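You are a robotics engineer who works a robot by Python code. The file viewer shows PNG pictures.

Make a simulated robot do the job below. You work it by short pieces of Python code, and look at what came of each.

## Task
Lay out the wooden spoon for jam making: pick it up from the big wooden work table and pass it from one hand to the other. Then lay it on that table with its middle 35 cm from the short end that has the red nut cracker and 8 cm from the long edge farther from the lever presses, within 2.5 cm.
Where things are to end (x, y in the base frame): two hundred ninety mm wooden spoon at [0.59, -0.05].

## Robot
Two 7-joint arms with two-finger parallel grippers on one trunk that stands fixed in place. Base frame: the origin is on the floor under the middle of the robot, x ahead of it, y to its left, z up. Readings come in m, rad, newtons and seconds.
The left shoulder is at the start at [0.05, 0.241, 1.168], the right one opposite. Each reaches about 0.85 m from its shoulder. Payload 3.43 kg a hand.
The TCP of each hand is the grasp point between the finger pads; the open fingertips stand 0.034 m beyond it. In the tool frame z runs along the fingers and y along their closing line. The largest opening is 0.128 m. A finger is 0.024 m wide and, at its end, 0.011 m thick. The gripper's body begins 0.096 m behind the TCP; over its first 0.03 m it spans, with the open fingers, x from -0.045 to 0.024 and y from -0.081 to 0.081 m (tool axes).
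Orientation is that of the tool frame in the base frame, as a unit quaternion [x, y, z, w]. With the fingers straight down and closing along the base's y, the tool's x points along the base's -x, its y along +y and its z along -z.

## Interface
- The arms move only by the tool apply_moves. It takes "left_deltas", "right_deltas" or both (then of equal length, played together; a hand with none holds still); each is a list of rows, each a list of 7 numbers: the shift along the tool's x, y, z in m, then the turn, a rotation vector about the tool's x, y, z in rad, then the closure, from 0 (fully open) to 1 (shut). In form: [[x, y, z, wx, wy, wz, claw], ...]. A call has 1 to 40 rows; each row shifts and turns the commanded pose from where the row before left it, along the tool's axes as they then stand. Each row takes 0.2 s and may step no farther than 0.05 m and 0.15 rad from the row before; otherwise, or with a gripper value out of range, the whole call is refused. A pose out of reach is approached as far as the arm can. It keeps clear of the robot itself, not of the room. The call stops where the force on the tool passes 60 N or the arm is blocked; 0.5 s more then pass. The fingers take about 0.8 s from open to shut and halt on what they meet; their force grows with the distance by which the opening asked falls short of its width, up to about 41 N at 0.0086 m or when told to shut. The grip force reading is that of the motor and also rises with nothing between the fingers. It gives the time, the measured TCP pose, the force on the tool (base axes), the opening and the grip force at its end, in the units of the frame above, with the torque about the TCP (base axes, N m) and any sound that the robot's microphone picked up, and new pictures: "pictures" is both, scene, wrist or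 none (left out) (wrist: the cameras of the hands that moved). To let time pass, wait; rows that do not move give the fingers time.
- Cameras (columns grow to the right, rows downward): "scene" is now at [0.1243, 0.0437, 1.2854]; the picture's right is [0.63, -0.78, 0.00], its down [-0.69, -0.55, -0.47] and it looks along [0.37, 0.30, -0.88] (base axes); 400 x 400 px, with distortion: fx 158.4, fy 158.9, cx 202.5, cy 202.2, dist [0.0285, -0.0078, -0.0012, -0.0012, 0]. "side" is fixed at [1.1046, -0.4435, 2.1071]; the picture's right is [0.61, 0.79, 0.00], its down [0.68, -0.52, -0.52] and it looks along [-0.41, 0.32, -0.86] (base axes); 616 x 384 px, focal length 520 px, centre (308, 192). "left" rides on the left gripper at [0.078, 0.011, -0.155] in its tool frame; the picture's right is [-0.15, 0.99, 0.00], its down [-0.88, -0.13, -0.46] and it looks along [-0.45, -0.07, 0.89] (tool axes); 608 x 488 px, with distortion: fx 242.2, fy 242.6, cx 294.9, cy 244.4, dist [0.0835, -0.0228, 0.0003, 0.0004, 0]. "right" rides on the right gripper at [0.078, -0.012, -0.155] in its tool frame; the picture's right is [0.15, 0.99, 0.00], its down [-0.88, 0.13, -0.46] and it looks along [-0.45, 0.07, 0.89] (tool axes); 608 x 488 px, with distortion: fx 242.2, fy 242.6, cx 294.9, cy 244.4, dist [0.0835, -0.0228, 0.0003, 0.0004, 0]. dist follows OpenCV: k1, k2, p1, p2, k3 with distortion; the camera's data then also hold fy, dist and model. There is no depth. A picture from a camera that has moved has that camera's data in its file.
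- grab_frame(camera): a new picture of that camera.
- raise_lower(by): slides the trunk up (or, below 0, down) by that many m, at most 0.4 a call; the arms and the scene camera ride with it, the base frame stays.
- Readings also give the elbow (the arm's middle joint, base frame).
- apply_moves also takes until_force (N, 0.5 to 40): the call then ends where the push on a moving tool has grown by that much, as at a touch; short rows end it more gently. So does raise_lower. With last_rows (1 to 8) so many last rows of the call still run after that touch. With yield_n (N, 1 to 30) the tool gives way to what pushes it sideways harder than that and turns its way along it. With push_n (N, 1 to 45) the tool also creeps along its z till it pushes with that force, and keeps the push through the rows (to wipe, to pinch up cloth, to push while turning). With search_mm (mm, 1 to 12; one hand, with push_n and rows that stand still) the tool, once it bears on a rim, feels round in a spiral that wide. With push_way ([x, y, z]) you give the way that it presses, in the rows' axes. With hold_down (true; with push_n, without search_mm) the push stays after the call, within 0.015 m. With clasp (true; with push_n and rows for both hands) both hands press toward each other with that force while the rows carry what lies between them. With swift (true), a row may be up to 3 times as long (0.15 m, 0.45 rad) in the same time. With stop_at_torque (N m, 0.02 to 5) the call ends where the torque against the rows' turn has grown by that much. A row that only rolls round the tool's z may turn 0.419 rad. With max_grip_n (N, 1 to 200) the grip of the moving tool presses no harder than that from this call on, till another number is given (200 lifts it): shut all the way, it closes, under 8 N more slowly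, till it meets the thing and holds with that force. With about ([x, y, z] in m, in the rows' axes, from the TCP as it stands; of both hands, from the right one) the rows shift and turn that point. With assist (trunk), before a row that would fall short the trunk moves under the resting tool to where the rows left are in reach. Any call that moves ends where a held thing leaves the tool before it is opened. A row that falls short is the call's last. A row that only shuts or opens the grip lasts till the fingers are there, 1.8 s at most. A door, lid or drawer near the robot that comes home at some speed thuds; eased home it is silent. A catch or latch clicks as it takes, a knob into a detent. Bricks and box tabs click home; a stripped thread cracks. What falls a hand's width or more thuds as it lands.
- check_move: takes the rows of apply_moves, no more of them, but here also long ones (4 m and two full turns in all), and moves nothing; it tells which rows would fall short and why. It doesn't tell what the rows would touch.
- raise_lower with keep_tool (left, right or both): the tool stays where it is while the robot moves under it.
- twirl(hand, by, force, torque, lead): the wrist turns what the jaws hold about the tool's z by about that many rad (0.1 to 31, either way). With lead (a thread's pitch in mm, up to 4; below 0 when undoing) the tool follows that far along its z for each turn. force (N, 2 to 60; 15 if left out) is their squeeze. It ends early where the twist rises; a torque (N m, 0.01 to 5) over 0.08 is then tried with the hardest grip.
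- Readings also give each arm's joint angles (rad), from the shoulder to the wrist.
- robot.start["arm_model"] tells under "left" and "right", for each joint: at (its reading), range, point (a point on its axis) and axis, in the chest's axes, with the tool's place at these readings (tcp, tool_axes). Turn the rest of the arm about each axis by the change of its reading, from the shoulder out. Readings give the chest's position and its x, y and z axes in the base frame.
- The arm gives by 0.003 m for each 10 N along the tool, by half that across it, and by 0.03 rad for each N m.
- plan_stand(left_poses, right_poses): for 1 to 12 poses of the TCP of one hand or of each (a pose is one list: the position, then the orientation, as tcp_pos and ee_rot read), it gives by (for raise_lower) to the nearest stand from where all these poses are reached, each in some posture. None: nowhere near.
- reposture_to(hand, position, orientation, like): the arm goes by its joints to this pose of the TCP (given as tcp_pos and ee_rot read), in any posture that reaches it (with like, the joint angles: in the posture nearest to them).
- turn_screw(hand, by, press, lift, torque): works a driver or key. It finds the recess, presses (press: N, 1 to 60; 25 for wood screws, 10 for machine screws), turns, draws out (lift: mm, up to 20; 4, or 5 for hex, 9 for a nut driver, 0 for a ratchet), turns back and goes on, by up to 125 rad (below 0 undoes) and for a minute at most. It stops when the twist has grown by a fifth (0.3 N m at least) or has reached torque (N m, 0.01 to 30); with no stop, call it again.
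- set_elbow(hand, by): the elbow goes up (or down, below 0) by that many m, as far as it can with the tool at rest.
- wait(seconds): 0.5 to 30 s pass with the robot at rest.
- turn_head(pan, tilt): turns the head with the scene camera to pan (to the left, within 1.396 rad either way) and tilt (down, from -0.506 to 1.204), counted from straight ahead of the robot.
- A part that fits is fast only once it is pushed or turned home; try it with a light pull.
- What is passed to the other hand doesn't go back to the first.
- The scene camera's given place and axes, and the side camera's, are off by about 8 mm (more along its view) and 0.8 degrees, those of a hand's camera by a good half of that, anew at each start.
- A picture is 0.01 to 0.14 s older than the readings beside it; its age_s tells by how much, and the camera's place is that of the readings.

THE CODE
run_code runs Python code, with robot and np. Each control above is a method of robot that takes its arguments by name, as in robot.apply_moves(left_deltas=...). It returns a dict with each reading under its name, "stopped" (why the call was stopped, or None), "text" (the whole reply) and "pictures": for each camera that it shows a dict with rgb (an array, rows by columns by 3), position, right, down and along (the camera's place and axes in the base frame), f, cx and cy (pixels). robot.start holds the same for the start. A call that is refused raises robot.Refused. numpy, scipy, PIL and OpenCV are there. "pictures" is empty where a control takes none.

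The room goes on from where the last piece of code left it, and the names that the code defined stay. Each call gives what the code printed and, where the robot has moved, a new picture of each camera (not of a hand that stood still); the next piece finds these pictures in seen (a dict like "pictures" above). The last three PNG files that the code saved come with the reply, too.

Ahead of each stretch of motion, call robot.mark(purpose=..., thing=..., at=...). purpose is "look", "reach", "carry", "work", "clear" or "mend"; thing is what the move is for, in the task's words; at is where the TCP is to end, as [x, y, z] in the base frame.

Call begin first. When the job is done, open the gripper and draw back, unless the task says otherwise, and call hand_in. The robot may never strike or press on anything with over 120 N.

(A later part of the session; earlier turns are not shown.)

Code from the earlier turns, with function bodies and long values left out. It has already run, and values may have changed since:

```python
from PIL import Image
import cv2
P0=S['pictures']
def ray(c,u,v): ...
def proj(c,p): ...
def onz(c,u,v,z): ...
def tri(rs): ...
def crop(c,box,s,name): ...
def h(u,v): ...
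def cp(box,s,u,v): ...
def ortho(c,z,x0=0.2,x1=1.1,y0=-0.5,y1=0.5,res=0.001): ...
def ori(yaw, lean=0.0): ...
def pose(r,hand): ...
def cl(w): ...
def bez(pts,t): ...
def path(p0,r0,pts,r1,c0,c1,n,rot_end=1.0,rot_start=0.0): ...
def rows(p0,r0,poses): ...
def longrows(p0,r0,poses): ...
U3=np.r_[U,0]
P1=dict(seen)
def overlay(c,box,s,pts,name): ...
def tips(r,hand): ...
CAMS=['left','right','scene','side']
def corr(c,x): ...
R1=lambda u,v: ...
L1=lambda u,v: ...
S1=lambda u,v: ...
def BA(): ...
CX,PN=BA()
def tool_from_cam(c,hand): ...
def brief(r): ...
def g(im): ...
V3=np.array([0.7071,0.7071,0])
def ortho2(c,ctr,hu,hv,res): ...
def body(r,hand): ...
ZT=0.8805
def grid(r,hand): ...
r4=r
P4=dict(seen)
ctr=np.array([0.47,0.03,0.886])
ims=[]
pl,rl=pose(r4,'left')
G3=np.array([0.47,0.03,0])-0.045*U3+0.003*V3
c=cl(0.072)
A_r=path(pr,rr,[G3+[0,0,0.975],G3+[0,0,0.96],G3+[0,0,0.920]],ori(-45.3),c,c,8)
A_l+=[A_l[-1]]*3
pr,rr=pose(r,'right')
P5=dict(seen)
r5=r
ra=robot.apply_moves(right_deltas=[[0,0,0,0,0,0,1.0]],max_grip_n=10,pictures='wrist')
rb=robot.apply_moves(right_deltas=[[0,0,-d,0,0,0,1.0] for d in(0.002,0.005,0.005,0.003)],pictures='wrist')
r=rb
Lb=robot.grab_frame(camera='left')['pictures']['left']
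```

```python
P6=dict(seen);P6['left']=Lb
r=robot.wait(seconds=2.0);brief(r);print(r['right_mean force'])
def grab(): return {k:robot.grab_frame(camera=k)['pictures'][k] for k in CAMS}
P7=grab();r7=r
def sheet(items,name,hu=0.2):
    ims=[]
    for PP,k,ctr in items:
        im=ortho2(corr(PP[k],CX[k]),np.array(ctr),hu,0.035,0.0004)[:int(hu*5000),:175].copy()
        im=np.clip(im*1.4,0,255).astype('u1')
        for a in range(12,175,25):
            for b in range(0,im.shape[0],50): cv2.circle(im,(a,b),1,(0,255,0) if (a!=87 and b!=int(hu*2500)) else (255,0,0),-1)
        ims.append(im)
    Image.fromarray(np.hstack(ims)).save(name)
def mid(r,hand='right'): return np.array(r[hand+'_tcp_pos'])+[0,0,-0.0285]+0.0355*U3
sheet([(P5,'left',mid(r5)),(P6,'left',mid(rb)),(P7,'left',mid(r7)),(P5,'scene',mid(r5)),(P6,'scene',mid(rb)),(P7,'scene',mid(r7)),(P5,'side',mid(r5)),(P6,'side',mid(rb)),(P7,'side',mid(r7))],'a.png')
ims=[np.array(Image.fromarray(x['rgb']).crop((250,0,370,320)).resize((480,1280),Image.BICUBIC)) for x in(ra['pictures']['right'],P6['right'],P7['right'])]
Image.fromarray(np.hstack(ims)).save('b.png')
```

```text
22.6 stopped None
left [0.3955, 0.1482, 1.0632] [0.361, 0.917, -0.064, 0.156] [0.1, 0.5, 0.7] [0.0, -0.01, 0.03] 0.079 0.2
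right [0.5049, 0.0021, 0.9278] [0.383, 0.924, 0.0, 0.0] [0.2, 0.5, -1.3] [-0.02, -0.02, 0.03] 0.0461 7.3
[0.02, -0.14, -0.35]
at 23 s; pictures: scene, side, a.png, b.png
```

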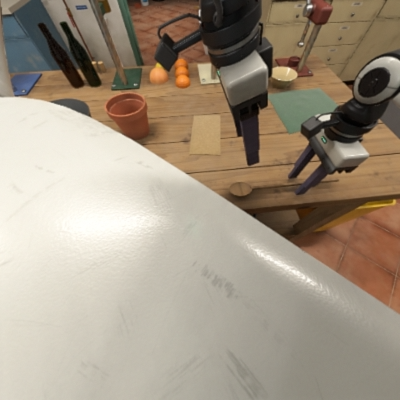

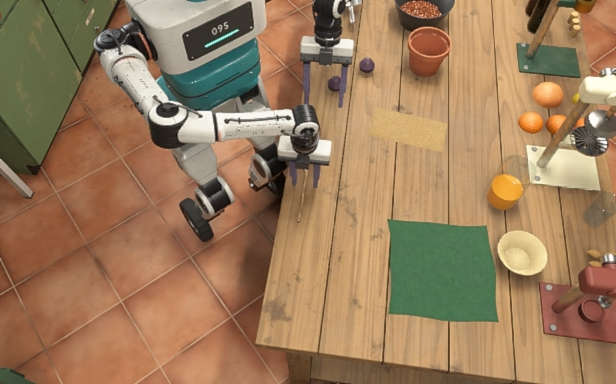

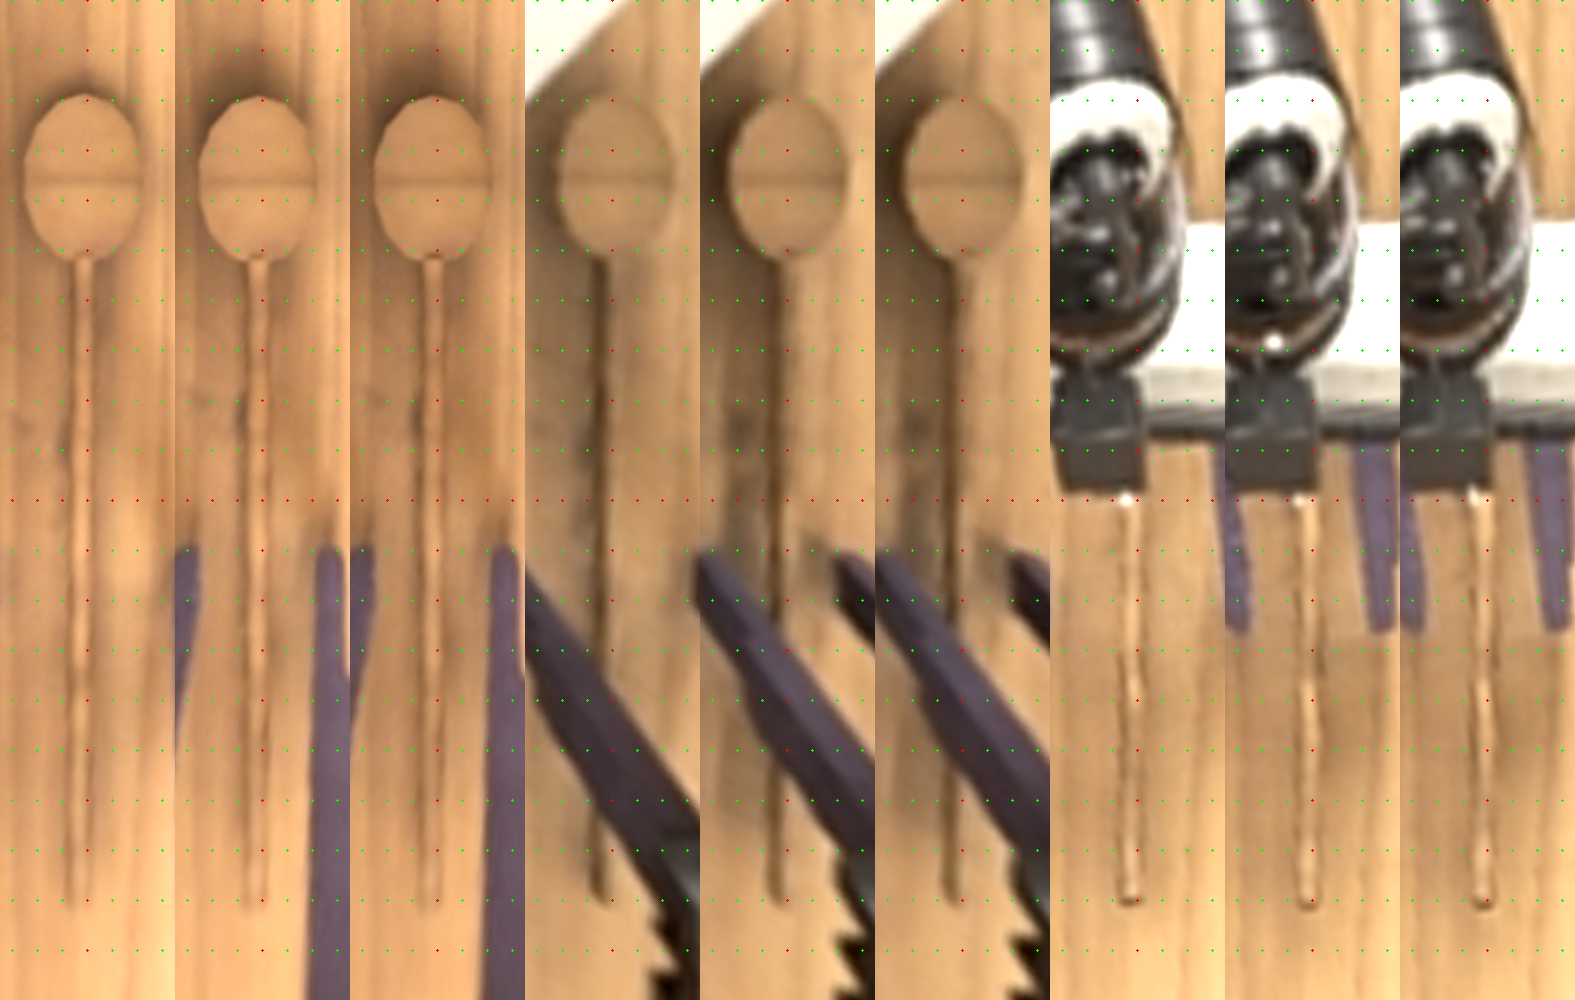

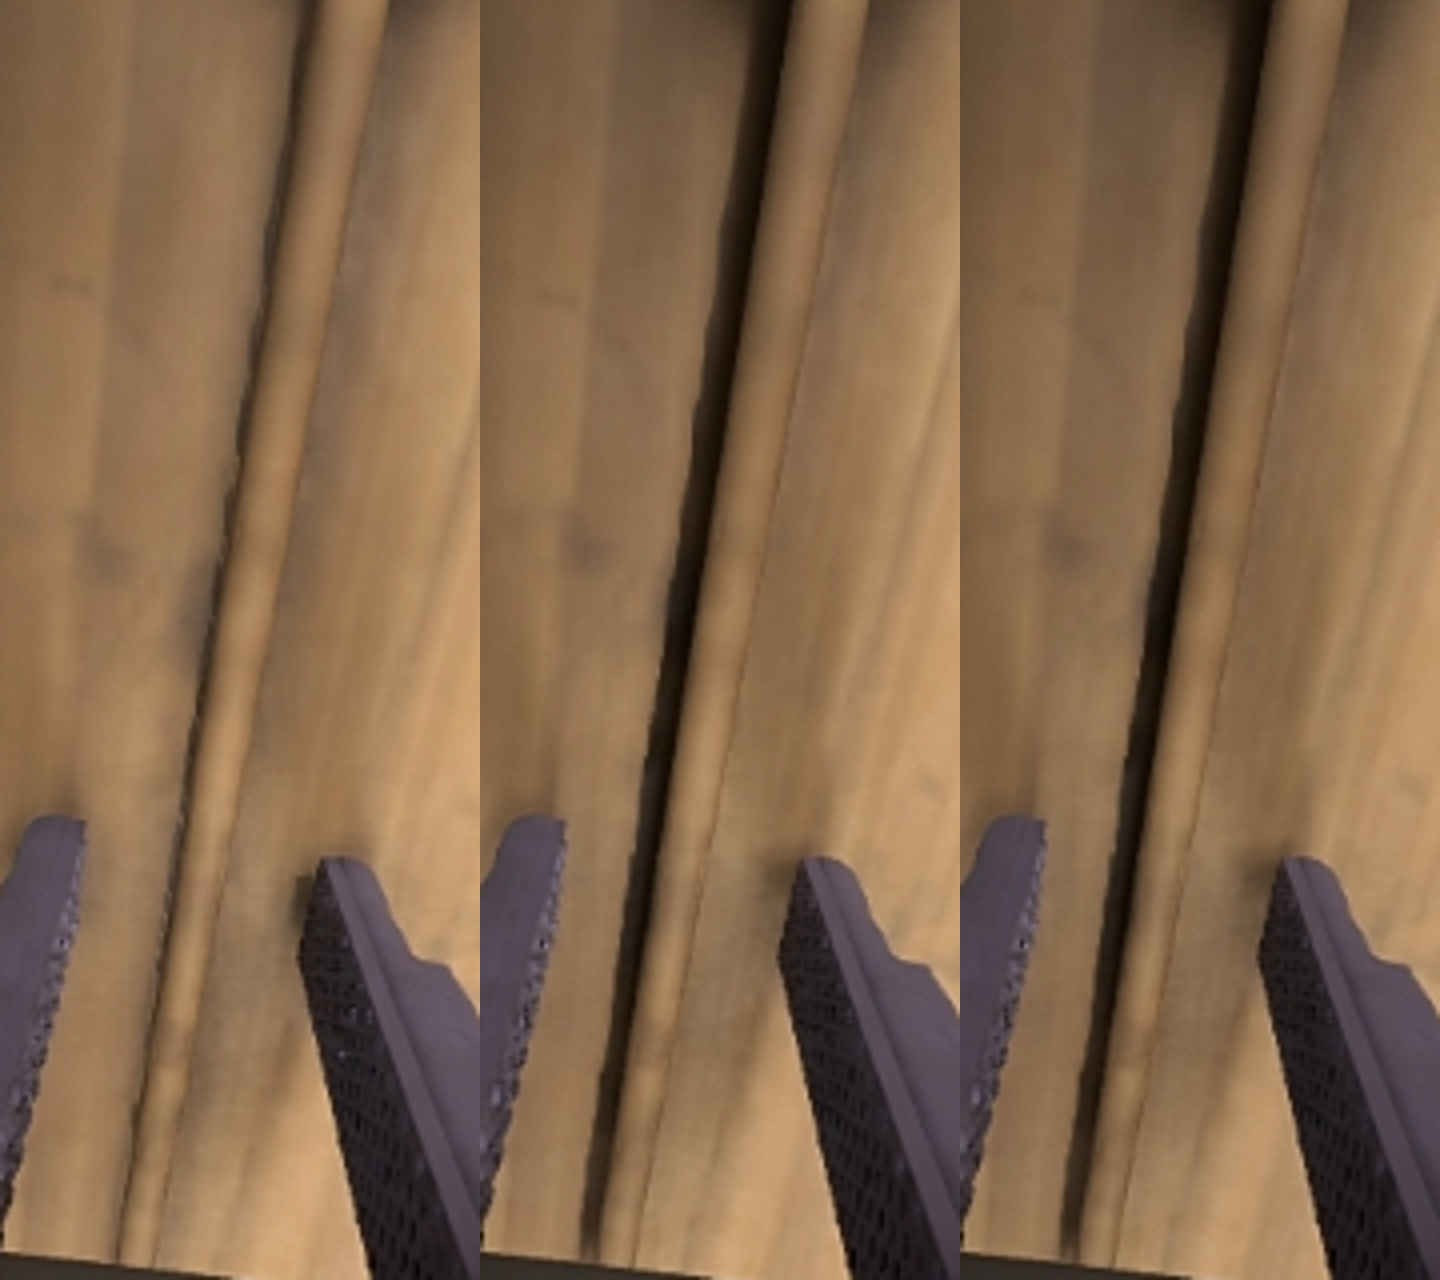

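```python
pr,rr=pose(r7,'right');pl,rl=pose(r7,'left')
Hr=np.array([0.535,0.002,0.988])
RL=ori(-45,18);zl=RL.apply([0,0,1]);D=0.125
Lg=Hr+[0,0,-0.034+0.0027]+D*U3
Lpre=Lg-zl*(0.034+0.03)
A_r=path(pr,rr,[pr+[0,0,0.04],Hr],rr,1,1,9);A_r+=[A_r[-1]]*2
A_l=path(pl,rl,[Lpre-0.025*zl,Lpre],RL,cl(0.078),cl(0.072),11)
ch=robot.check_move(left_deltas=rows(pl,rl,A_l+[(Lg-0.034*zl,RL,.5)]),right_deltas=rows(pr,rr,A_r+[A_r[-1]]));print(ch['text'])
if 'every row is in reach' in ch['text']:
    robot.mark(purpose='carry',thing='wooden spoon',at=Hr.tolist())
    r=robot.apply_moves(left_deltas=rows(pl,rl,A_l),right_deltas=rows(pr,rr,A_r));print(r['text'])
    P8=grab();r8=r
    sheet([(P7,'left',mid(r7)),(P8,'left',mid(r8)),(P8,'right',mid(r8)),(P8,'scene',mid(r8)),(P8,'side',mid(r8))],'a.png')
```

```text
every row is in reach
clock: 24.9
left_tcp_pos: [0.4307, 0.1027, 1.0151]
left_ee_rot: [0.379, 0.912, -0.058, 0.147]
left_contact_force: [-0.1, -0.1, -0.2]
left_wrist_torque: [-0.01, 0.0, -0.01]
left_grip_width: 0.0727
left_finger_force: 0.2
left_joint angles: [2.066, 0.717, -1.895, 2.059, -1.396, 1.136, -2.627]
left_elbow: [0.2711, 0.4309, 1.281]
right_tcp_pos: [0.5341, 0.002, 0.9883]
right_ee_rot: [0.383, 0.924, 0.0, 0.0]
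right_contact_force: [-1.5, 0.0, -1.2]
right_wrist_torque: [-0.03, -0.04, -0.02]
right_grip_width: 0.0461
right_finger_force: 7.2
right_joint angles: [1.754, 0.063, -1.696, 1.079, 1.785, -1.557, 1.791]
right_elbow: [0.3544, -0.2361, 1.2244]
left joints allow a turn about the tool's z of: [0.349, -5.934]
right joints allow a turn about the tool's z of: [1.222, -4.712]
trunk travel left (down, up): [-0.341, 0.06]
chest position: [0.0005, -0.001, 1.1701]
chest axes: [[1.0, 0.0, 0.0], [0.0, 1.0, 0.0001], [0.0, -0.0001, 1.0]]
head pan, tilt: [0.677, 1.077]
at 25 s; pictures: scene, right, left, side, a.png
```

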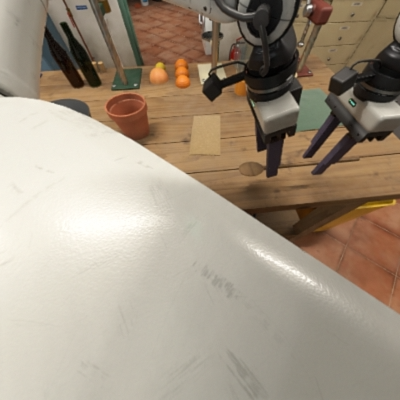

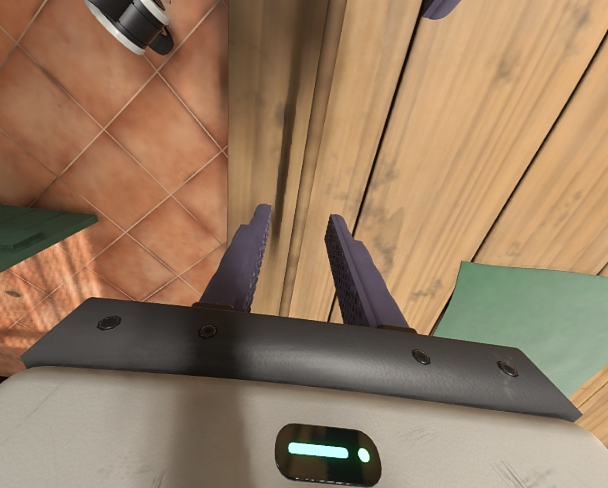

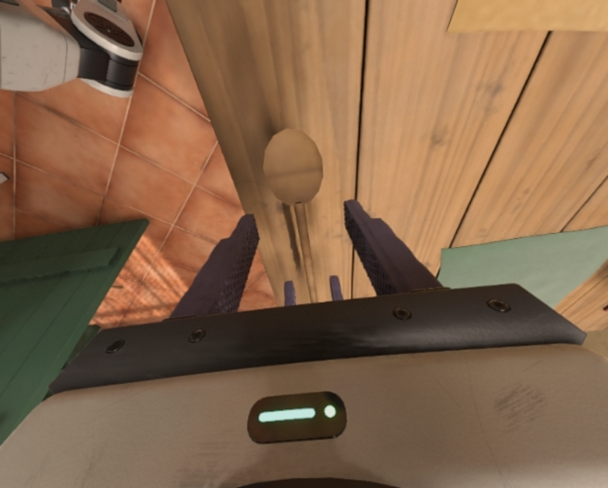

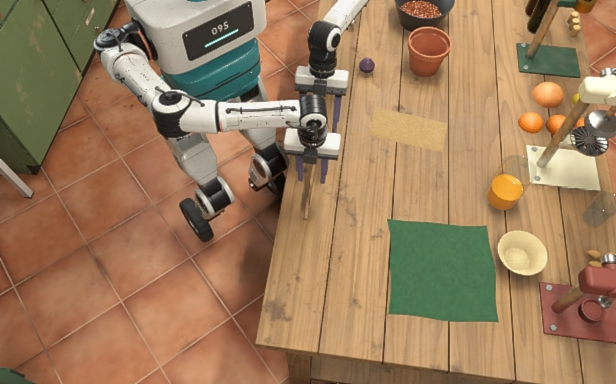

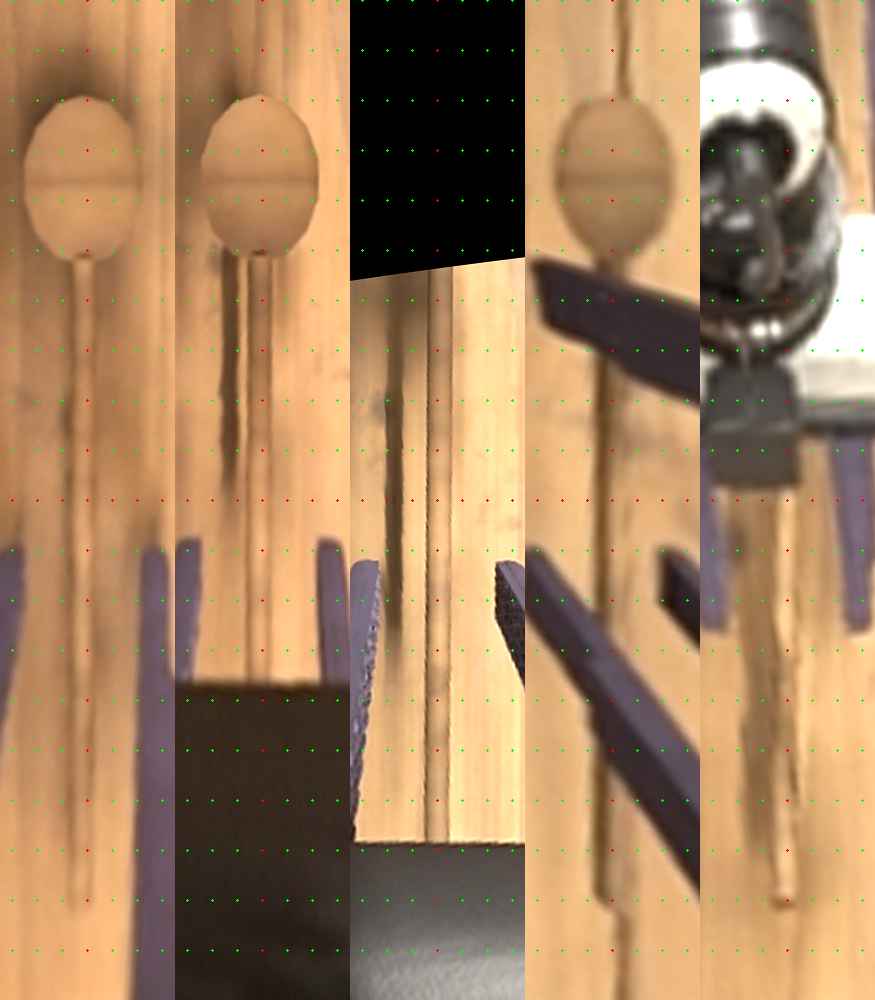

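```python
pr,rr=pose(r8,'right');pl,rl=pose(r8,'left')
Lg=pr+[0,0,-0.034+0.0018]+D*U3
Lt=Lg-0.034*zl
robot.mark(purpose='reach',thing='wooden spoon',at=Lt.tolist())
r=robot.apply_moves(left_deltas=rows(pl,rl,path(pl,rl,[Lt],RL,cl(0.072),cl(0.068),5)));brief(r)
pl,rl=pose(r,'left');err=Lt-pl;print(Lt,err,err@V3)
if r['stopped'] is None and np.linalg.norm(err)<0.005 and r['right_grip_width']>0.044:
    r=robot.apply_moves(left_deltas=rows(pl,rl,[(pl+0.7*err,rl,cl(0.058)),(pl+0.7*err,rl,1.0)]),max_grip_n=12);brief(r)
P9=grab();r9=r
sheet([(P8,'left',mid(r8)),(P9,'left',mid(r9)),(P9,'right',mid(r9)),(P9,'scene',mid(r9)),(P9,'side',mid(r9))],'a.png')
```

```text
26.4 stopped None
left [0.4391, 0.0978, 0.99] [0.379, 0.912, -0.063, 0.141] [-0.6, -0.2, 0.8] [0.01, 0.0, 0.0] 0.067 0.1
right [0.5341, 0.002, 0.9882] [0.383, 0.924, 0.0, 0.0] [-0.2, 0.7, -0.9] [0.01, 0.02, -0.01] 0.0461 7.1
[0.4383 0.0978 0.9884] [-0.0008  0.     -0.0016] -0.000565679999999977
28.3 stopped None
left [0.4385, 0.098, 0.9884] [0.379, 0.912, -0.063, 0.141] [-1.1, -0.7, 0.1] [0.03, 0.01, -0.05] 0.0464 11.2
right [0.5342, 0.002, 0.9882] [0.384, 0.923, 0.001, 0.0] [0.6, 0.6, -0.4] [0.01, 0.01, -0.04] 0.0461 7.5
at 28 s; pictures: scene, left, side, a.png
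```

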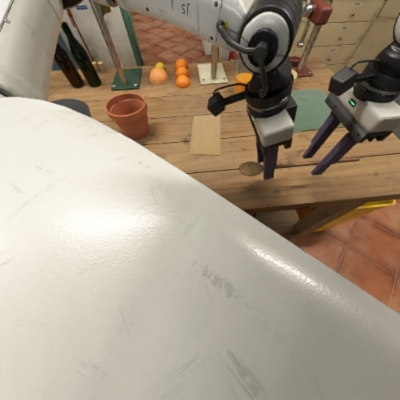

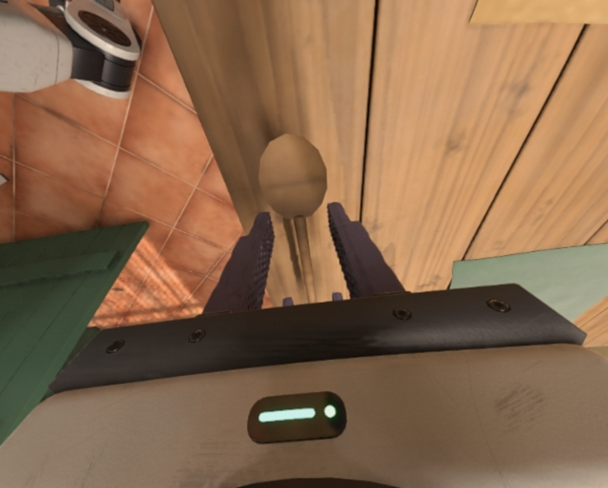

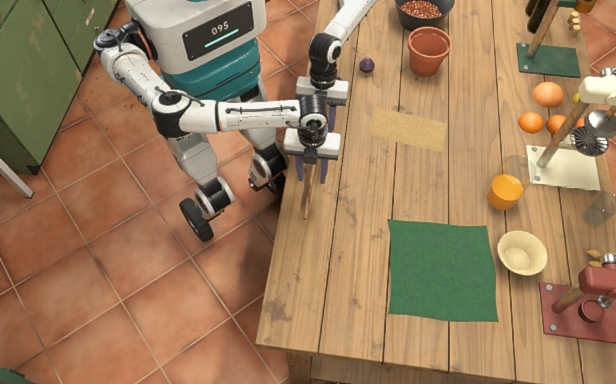

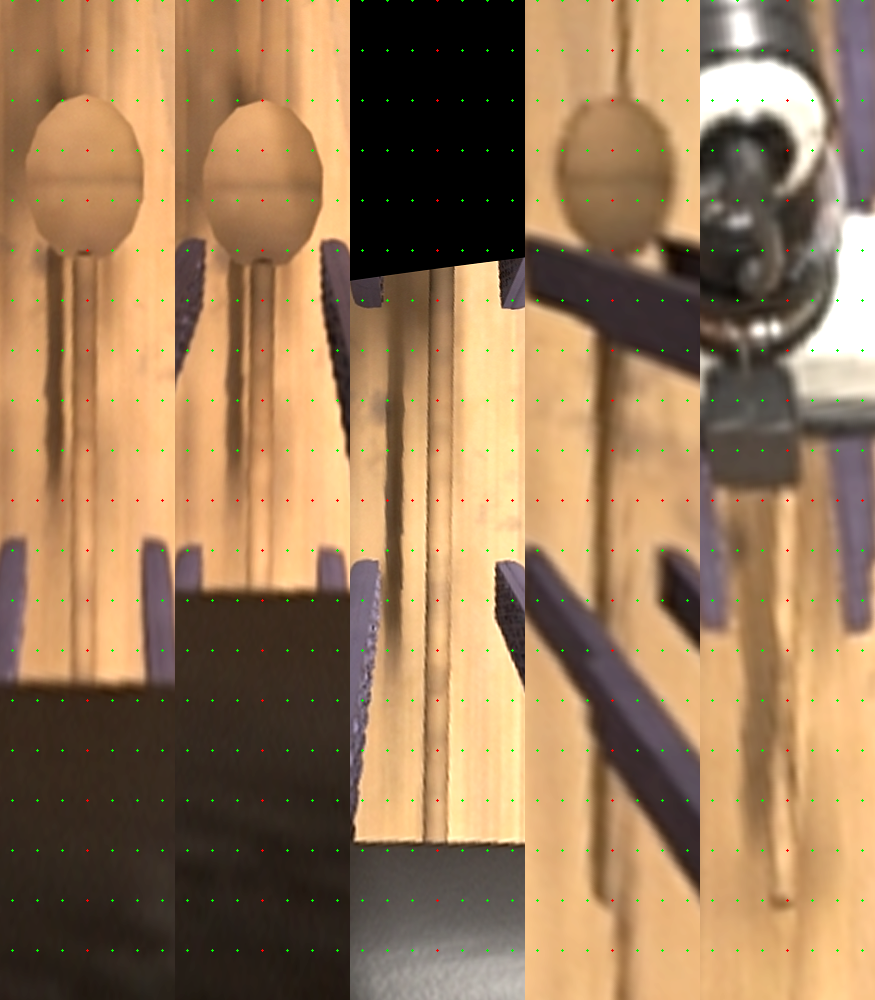

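```python
pr,rr=pose(r9,'right');pl,rl=pose(r9,'left')
off=mid(r9)-pl;print('middle from left TCP',off)
Rhome=np.array([0.44,-0.23,1.09])
robot.mark(purpose='clear',thing='wooden spoon',at=Rhome.tolist())
c=cl(0.085)
A_r=[(pr,rr,c)]+path(pr,rr,[pr+[0,0,0.06]-0.015*U3,pr+[0,-0.1,0.10],Rhome],ori(-25),c,c,10)
r=robot.apply_moves(right_deltas=rows(pr,rr,A_r));brief(r)
P10=grab();r10=r
m=np.array(r['left_tcp_pos'])+off
sheet([(P9,'left',mid(r9)),(P10,'left',m),(P9,'scene',mid(r9)),(P10,'scene',m),(P9,'side',mid(r9)),(P10,'side',m),(P10,'right',m)],'a.png')
cs=corr(P0['side'],CX['side'])
K=onz(cs,*h(513,686),ZT);a=onz(cs,*h(640,0),ZT)-K;b=onz(cs,*h(1028,758),ZT)-K;a/=np.linalg.norm(a);b/=np.linalg.norm(b)
print(K,a,b,K+0.35*a+0.08*b)
```

```text
middle from left TCP [ 0.0706 -0.0709 -0.0287]
31.6 stopped None
left [0.4387, 0.098, 0.9883] [0.379, 0.913, -0.062, 0.141] [0.0, -0.5, 0.0] [0.07, 0.01, -0.01] 0.0463 11.2
right [0.4387, -0.2306, 1.0898] [0.217, 0.976, 0.0, 0.001] [0.7, -0.5, -1.2] [0.03, 0.0, 0.03] 0.0855 0.0
[ 0.78   -0.3515  0.8805] [-0.7053  0.7089  0.    ] [0.7104 0.7038 0.    ] [ 0.5899 -0.047   0.8805]
at 32 s; pictures: scene, right, side, a.png
```

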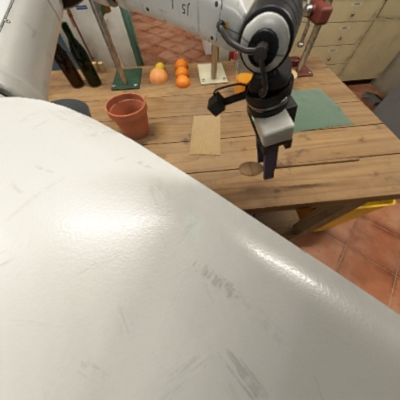

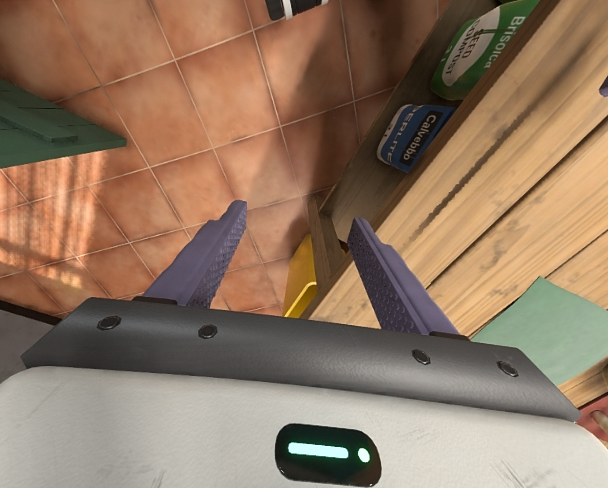

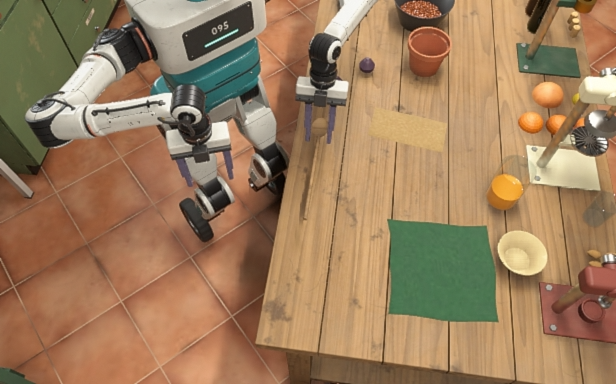

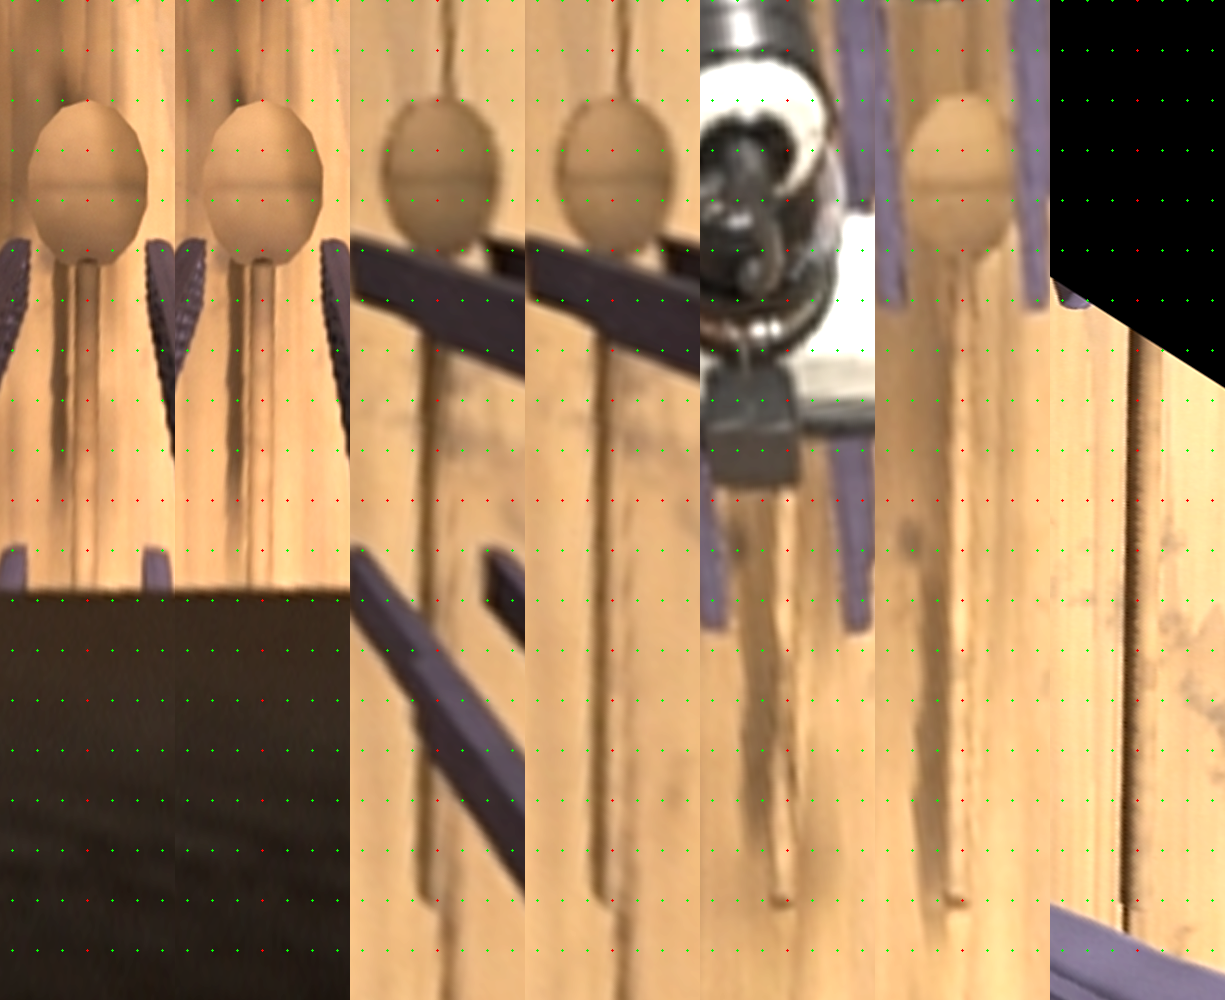

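```python
pl,rl=pose(r10,'left')
TG=np.array([0.59,-0.049]);Lp=np.r_[TG-off[:2],0.916]
robot.mark(purpose='carry',thing='wooden spoon',at=Lp.tolist())
A_l=path(pl,rl,[Lp+[0,0,0.06],Lp+[0,0,0.006]],RL,1,1,10)
ch=robot.check_move(left_deltas=rows(pl,rl,A_l));print(ch['text'])
assert 'every row is in reach' in ch['text']
r=robot.apply_moves(left_deltas=rows(pl,rl,A_l));brief(r)
pl,rl=pose(r,'left')
if r['stopped'] is None and r['left_contact_force'][2]<2:
    tgt=Lp-[0,0,0.002];n=int(np.ceil((pl[2]-tgt[2])/0.0014))
    r=robot.apply_moves(left_deltas=rows(pl,rl,[(pl+(tgt-pl)*(i+1)/n,rl,1) for i in range(n)]),until_force=2.0);brief(r)
P11=grab();r11=r
m=np.r_[TG,0.8855]
sheet([(P11,k,m) for k in CAMS],'a.png')
```

```text
every row is in reach
34.0 stopped None
left [0.5218, 0.0216, 0.9237] [0.379, 0.912, -0.06, 0.145] [-0.2, -0.6, -1.1] [0.01, 0.03, 0.01] 0.0463 10.1
right [0.4388, -0.2307, 1.0897] [0.217, 0.976, 0.0, 0.0] [1.2, -0.1, 0.2] [0.03, -0.03, 0.02] 0.0855 0.0
35.8 stopped stopped in row 7 (left hand): the force on the tool changed by as much as was asked; the commanded pose now lies on the row's line, as far along as the tool got
left [0.5186, 0.0223, 0.9169] [0.379, 0.912, -0.061, 0.145] [-0.6, 1.4, 0.3] [0.04, 0.09, -0.04] 0.0463 10.6
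right [0.4386, -0.2308, 1.0897] [0.217, 0.976, 0.0, 0.0] [0.2, 0.3, -0.3] [-0.01, 0.03, -0.05] 0.0855 0.0
at 36 s; pictures: scene, left, side, a.png
```

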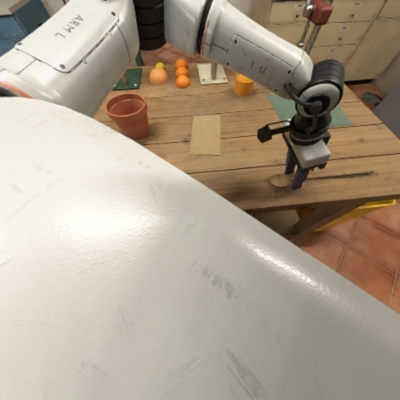

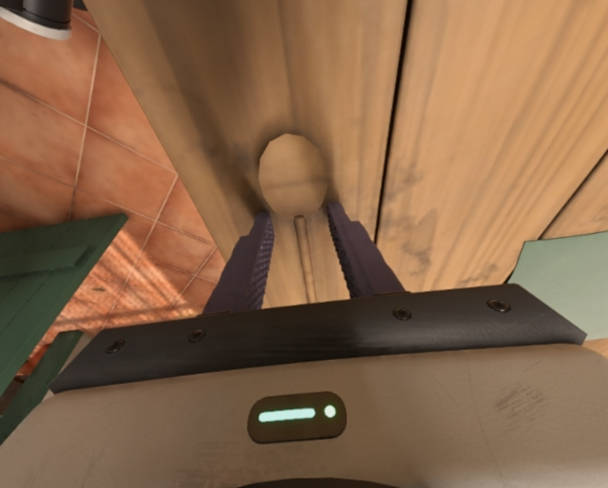

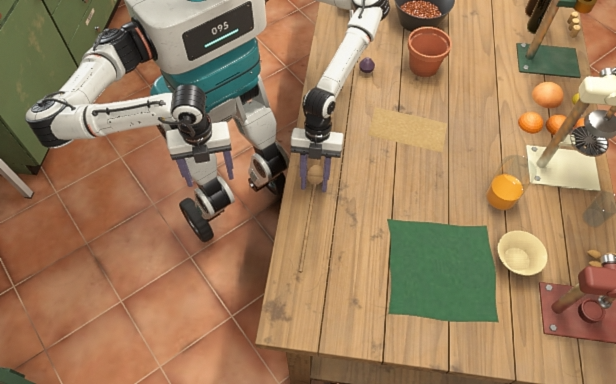

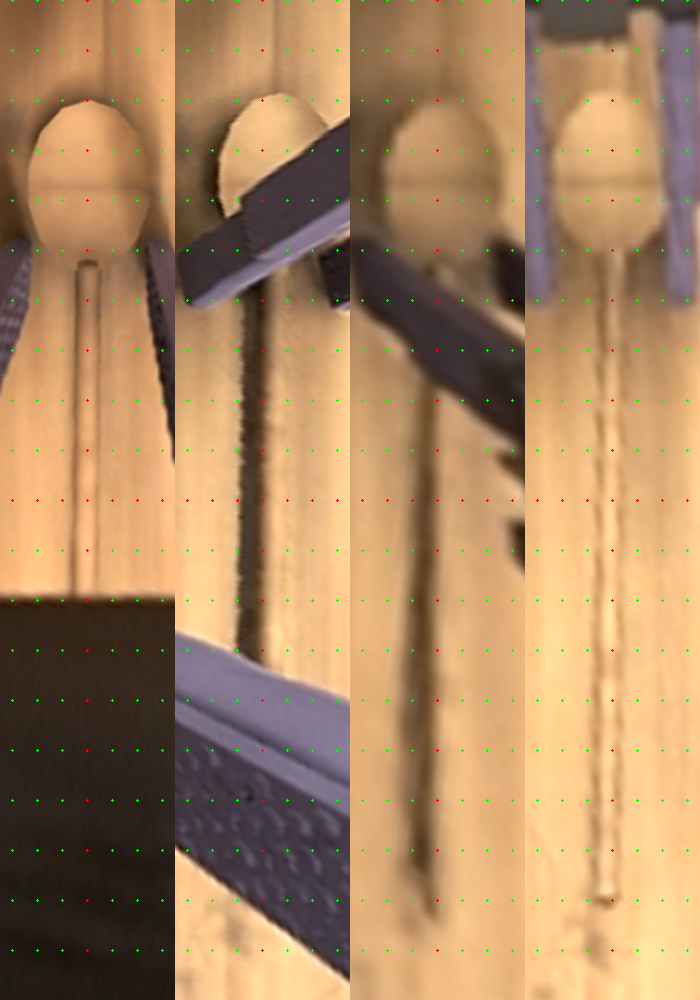

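```python
pl,rl=pose(r11,'left')
Lhome=np.array([0.45,0.17,1.09])
robot.mark(purpose='clear',thing='wooden spoon',at=Lhome.tolist())
c=cl(0.08)
A_l=[(pl,rl,c)]+path(pl,rl,[pl-0.10*zl,Lhome],ori(-30,12),c,0,10)
ch=robot.check_move(left_deltas=rows(pl,rl,A_l));print(ch['text'])
r=robot.apply_moves(left_deltas=rows(pl,rl,A_l));brief(r)
P12=grab()
sheet([(P12,k,m) for k in CAMS],'a.png')
im=Image.fromarray(P12['side']['rgb']); im.resize((im.width*2,im.height*2),Image.LANCZOS).save('b.png')
```

```text
every row is in reach
38.9 stopped None
left [0.4488, 0.1701, 1.091] [0.253, 0.962, -0.026, 0.101] [-0.4, 0.4, 1.2] [0.03, 0.02, 0.0] 0.1283 0.0
right [0.4387, -0.2308, 1.0896] [0.217, 0.976, 0.0, 0.0] [-0.7, -0.2, -1.0] [0.01, 0.0, -0.01] 0.0855 0.0
at 39 s; pictures: scene, left, side, a.png, b.png
```

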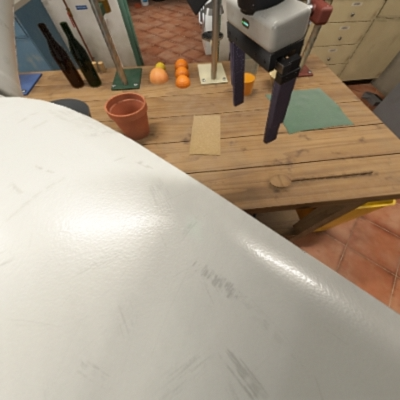

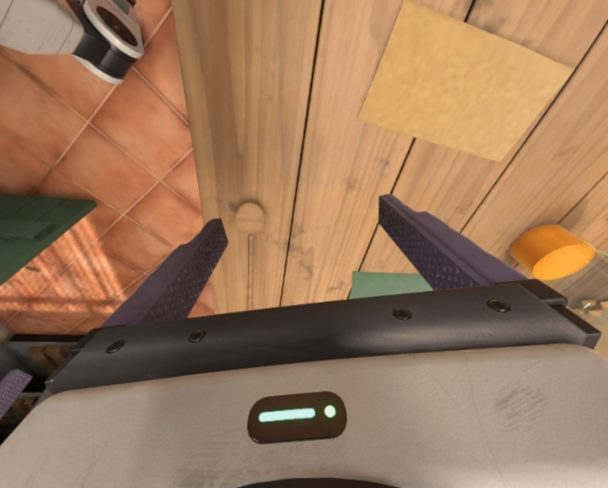

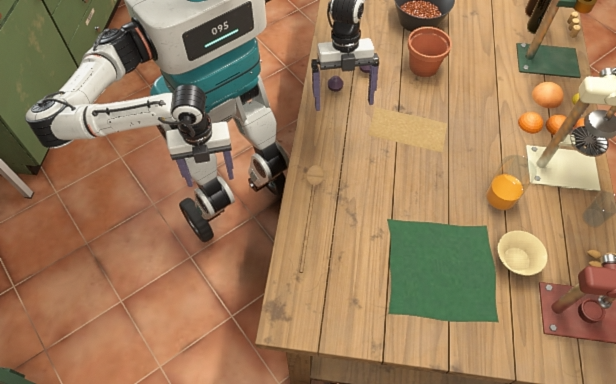

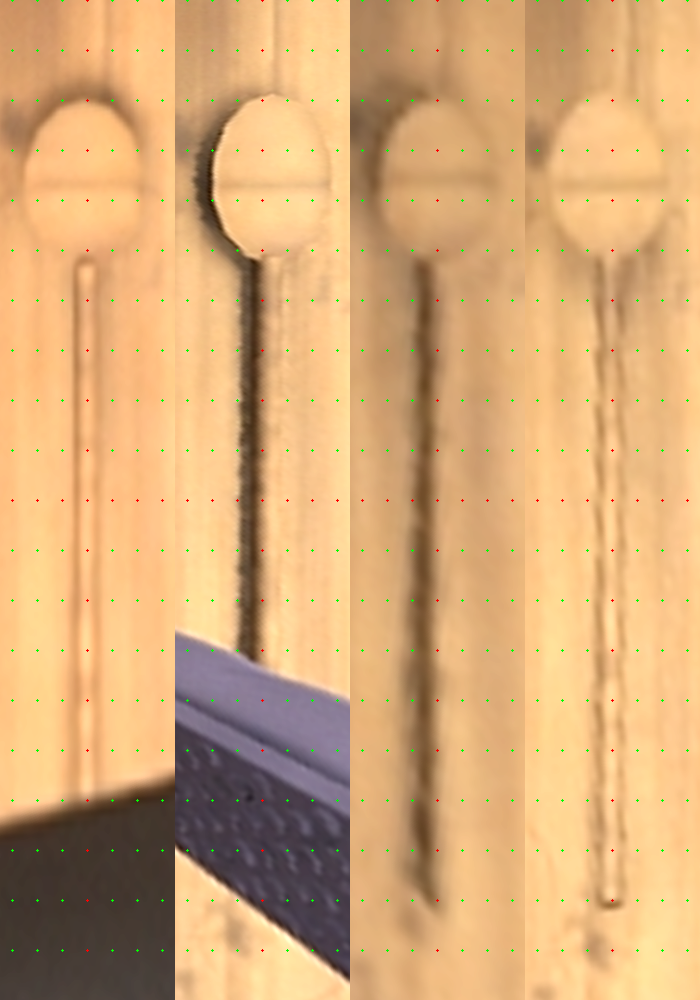

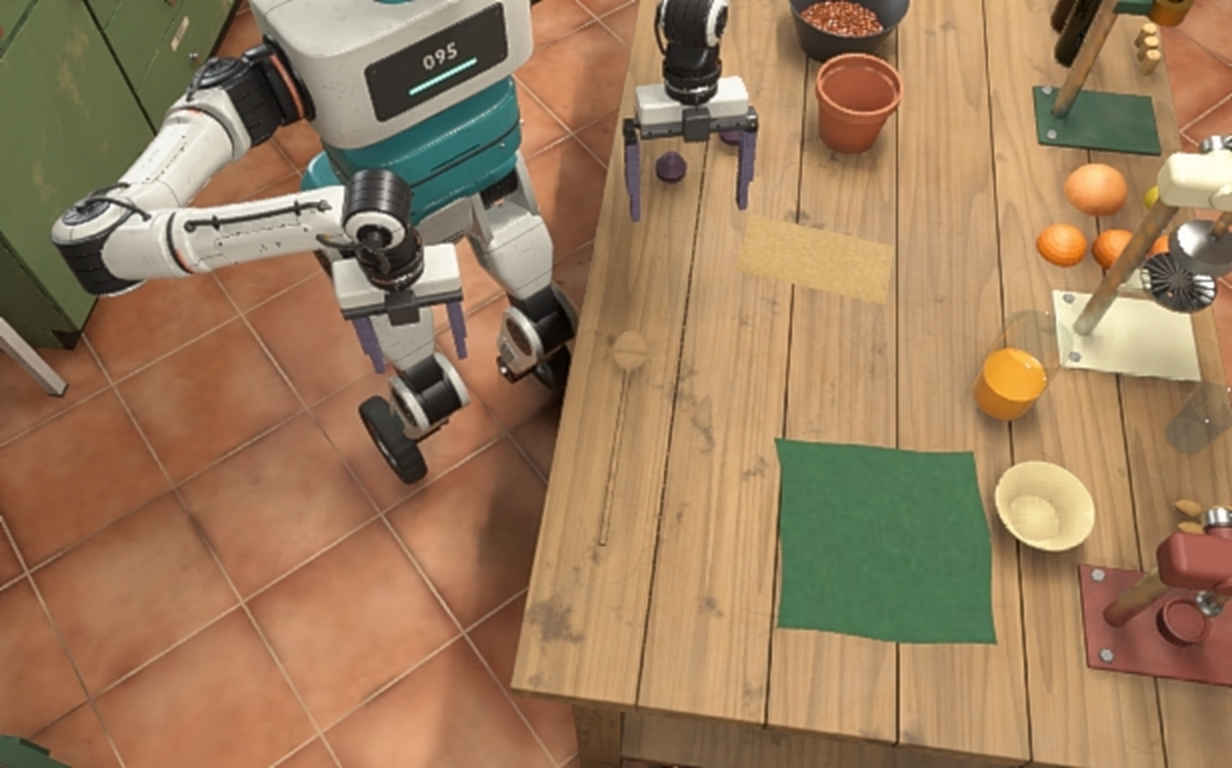

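Request:
hand_in()

```text
Handed in.
```

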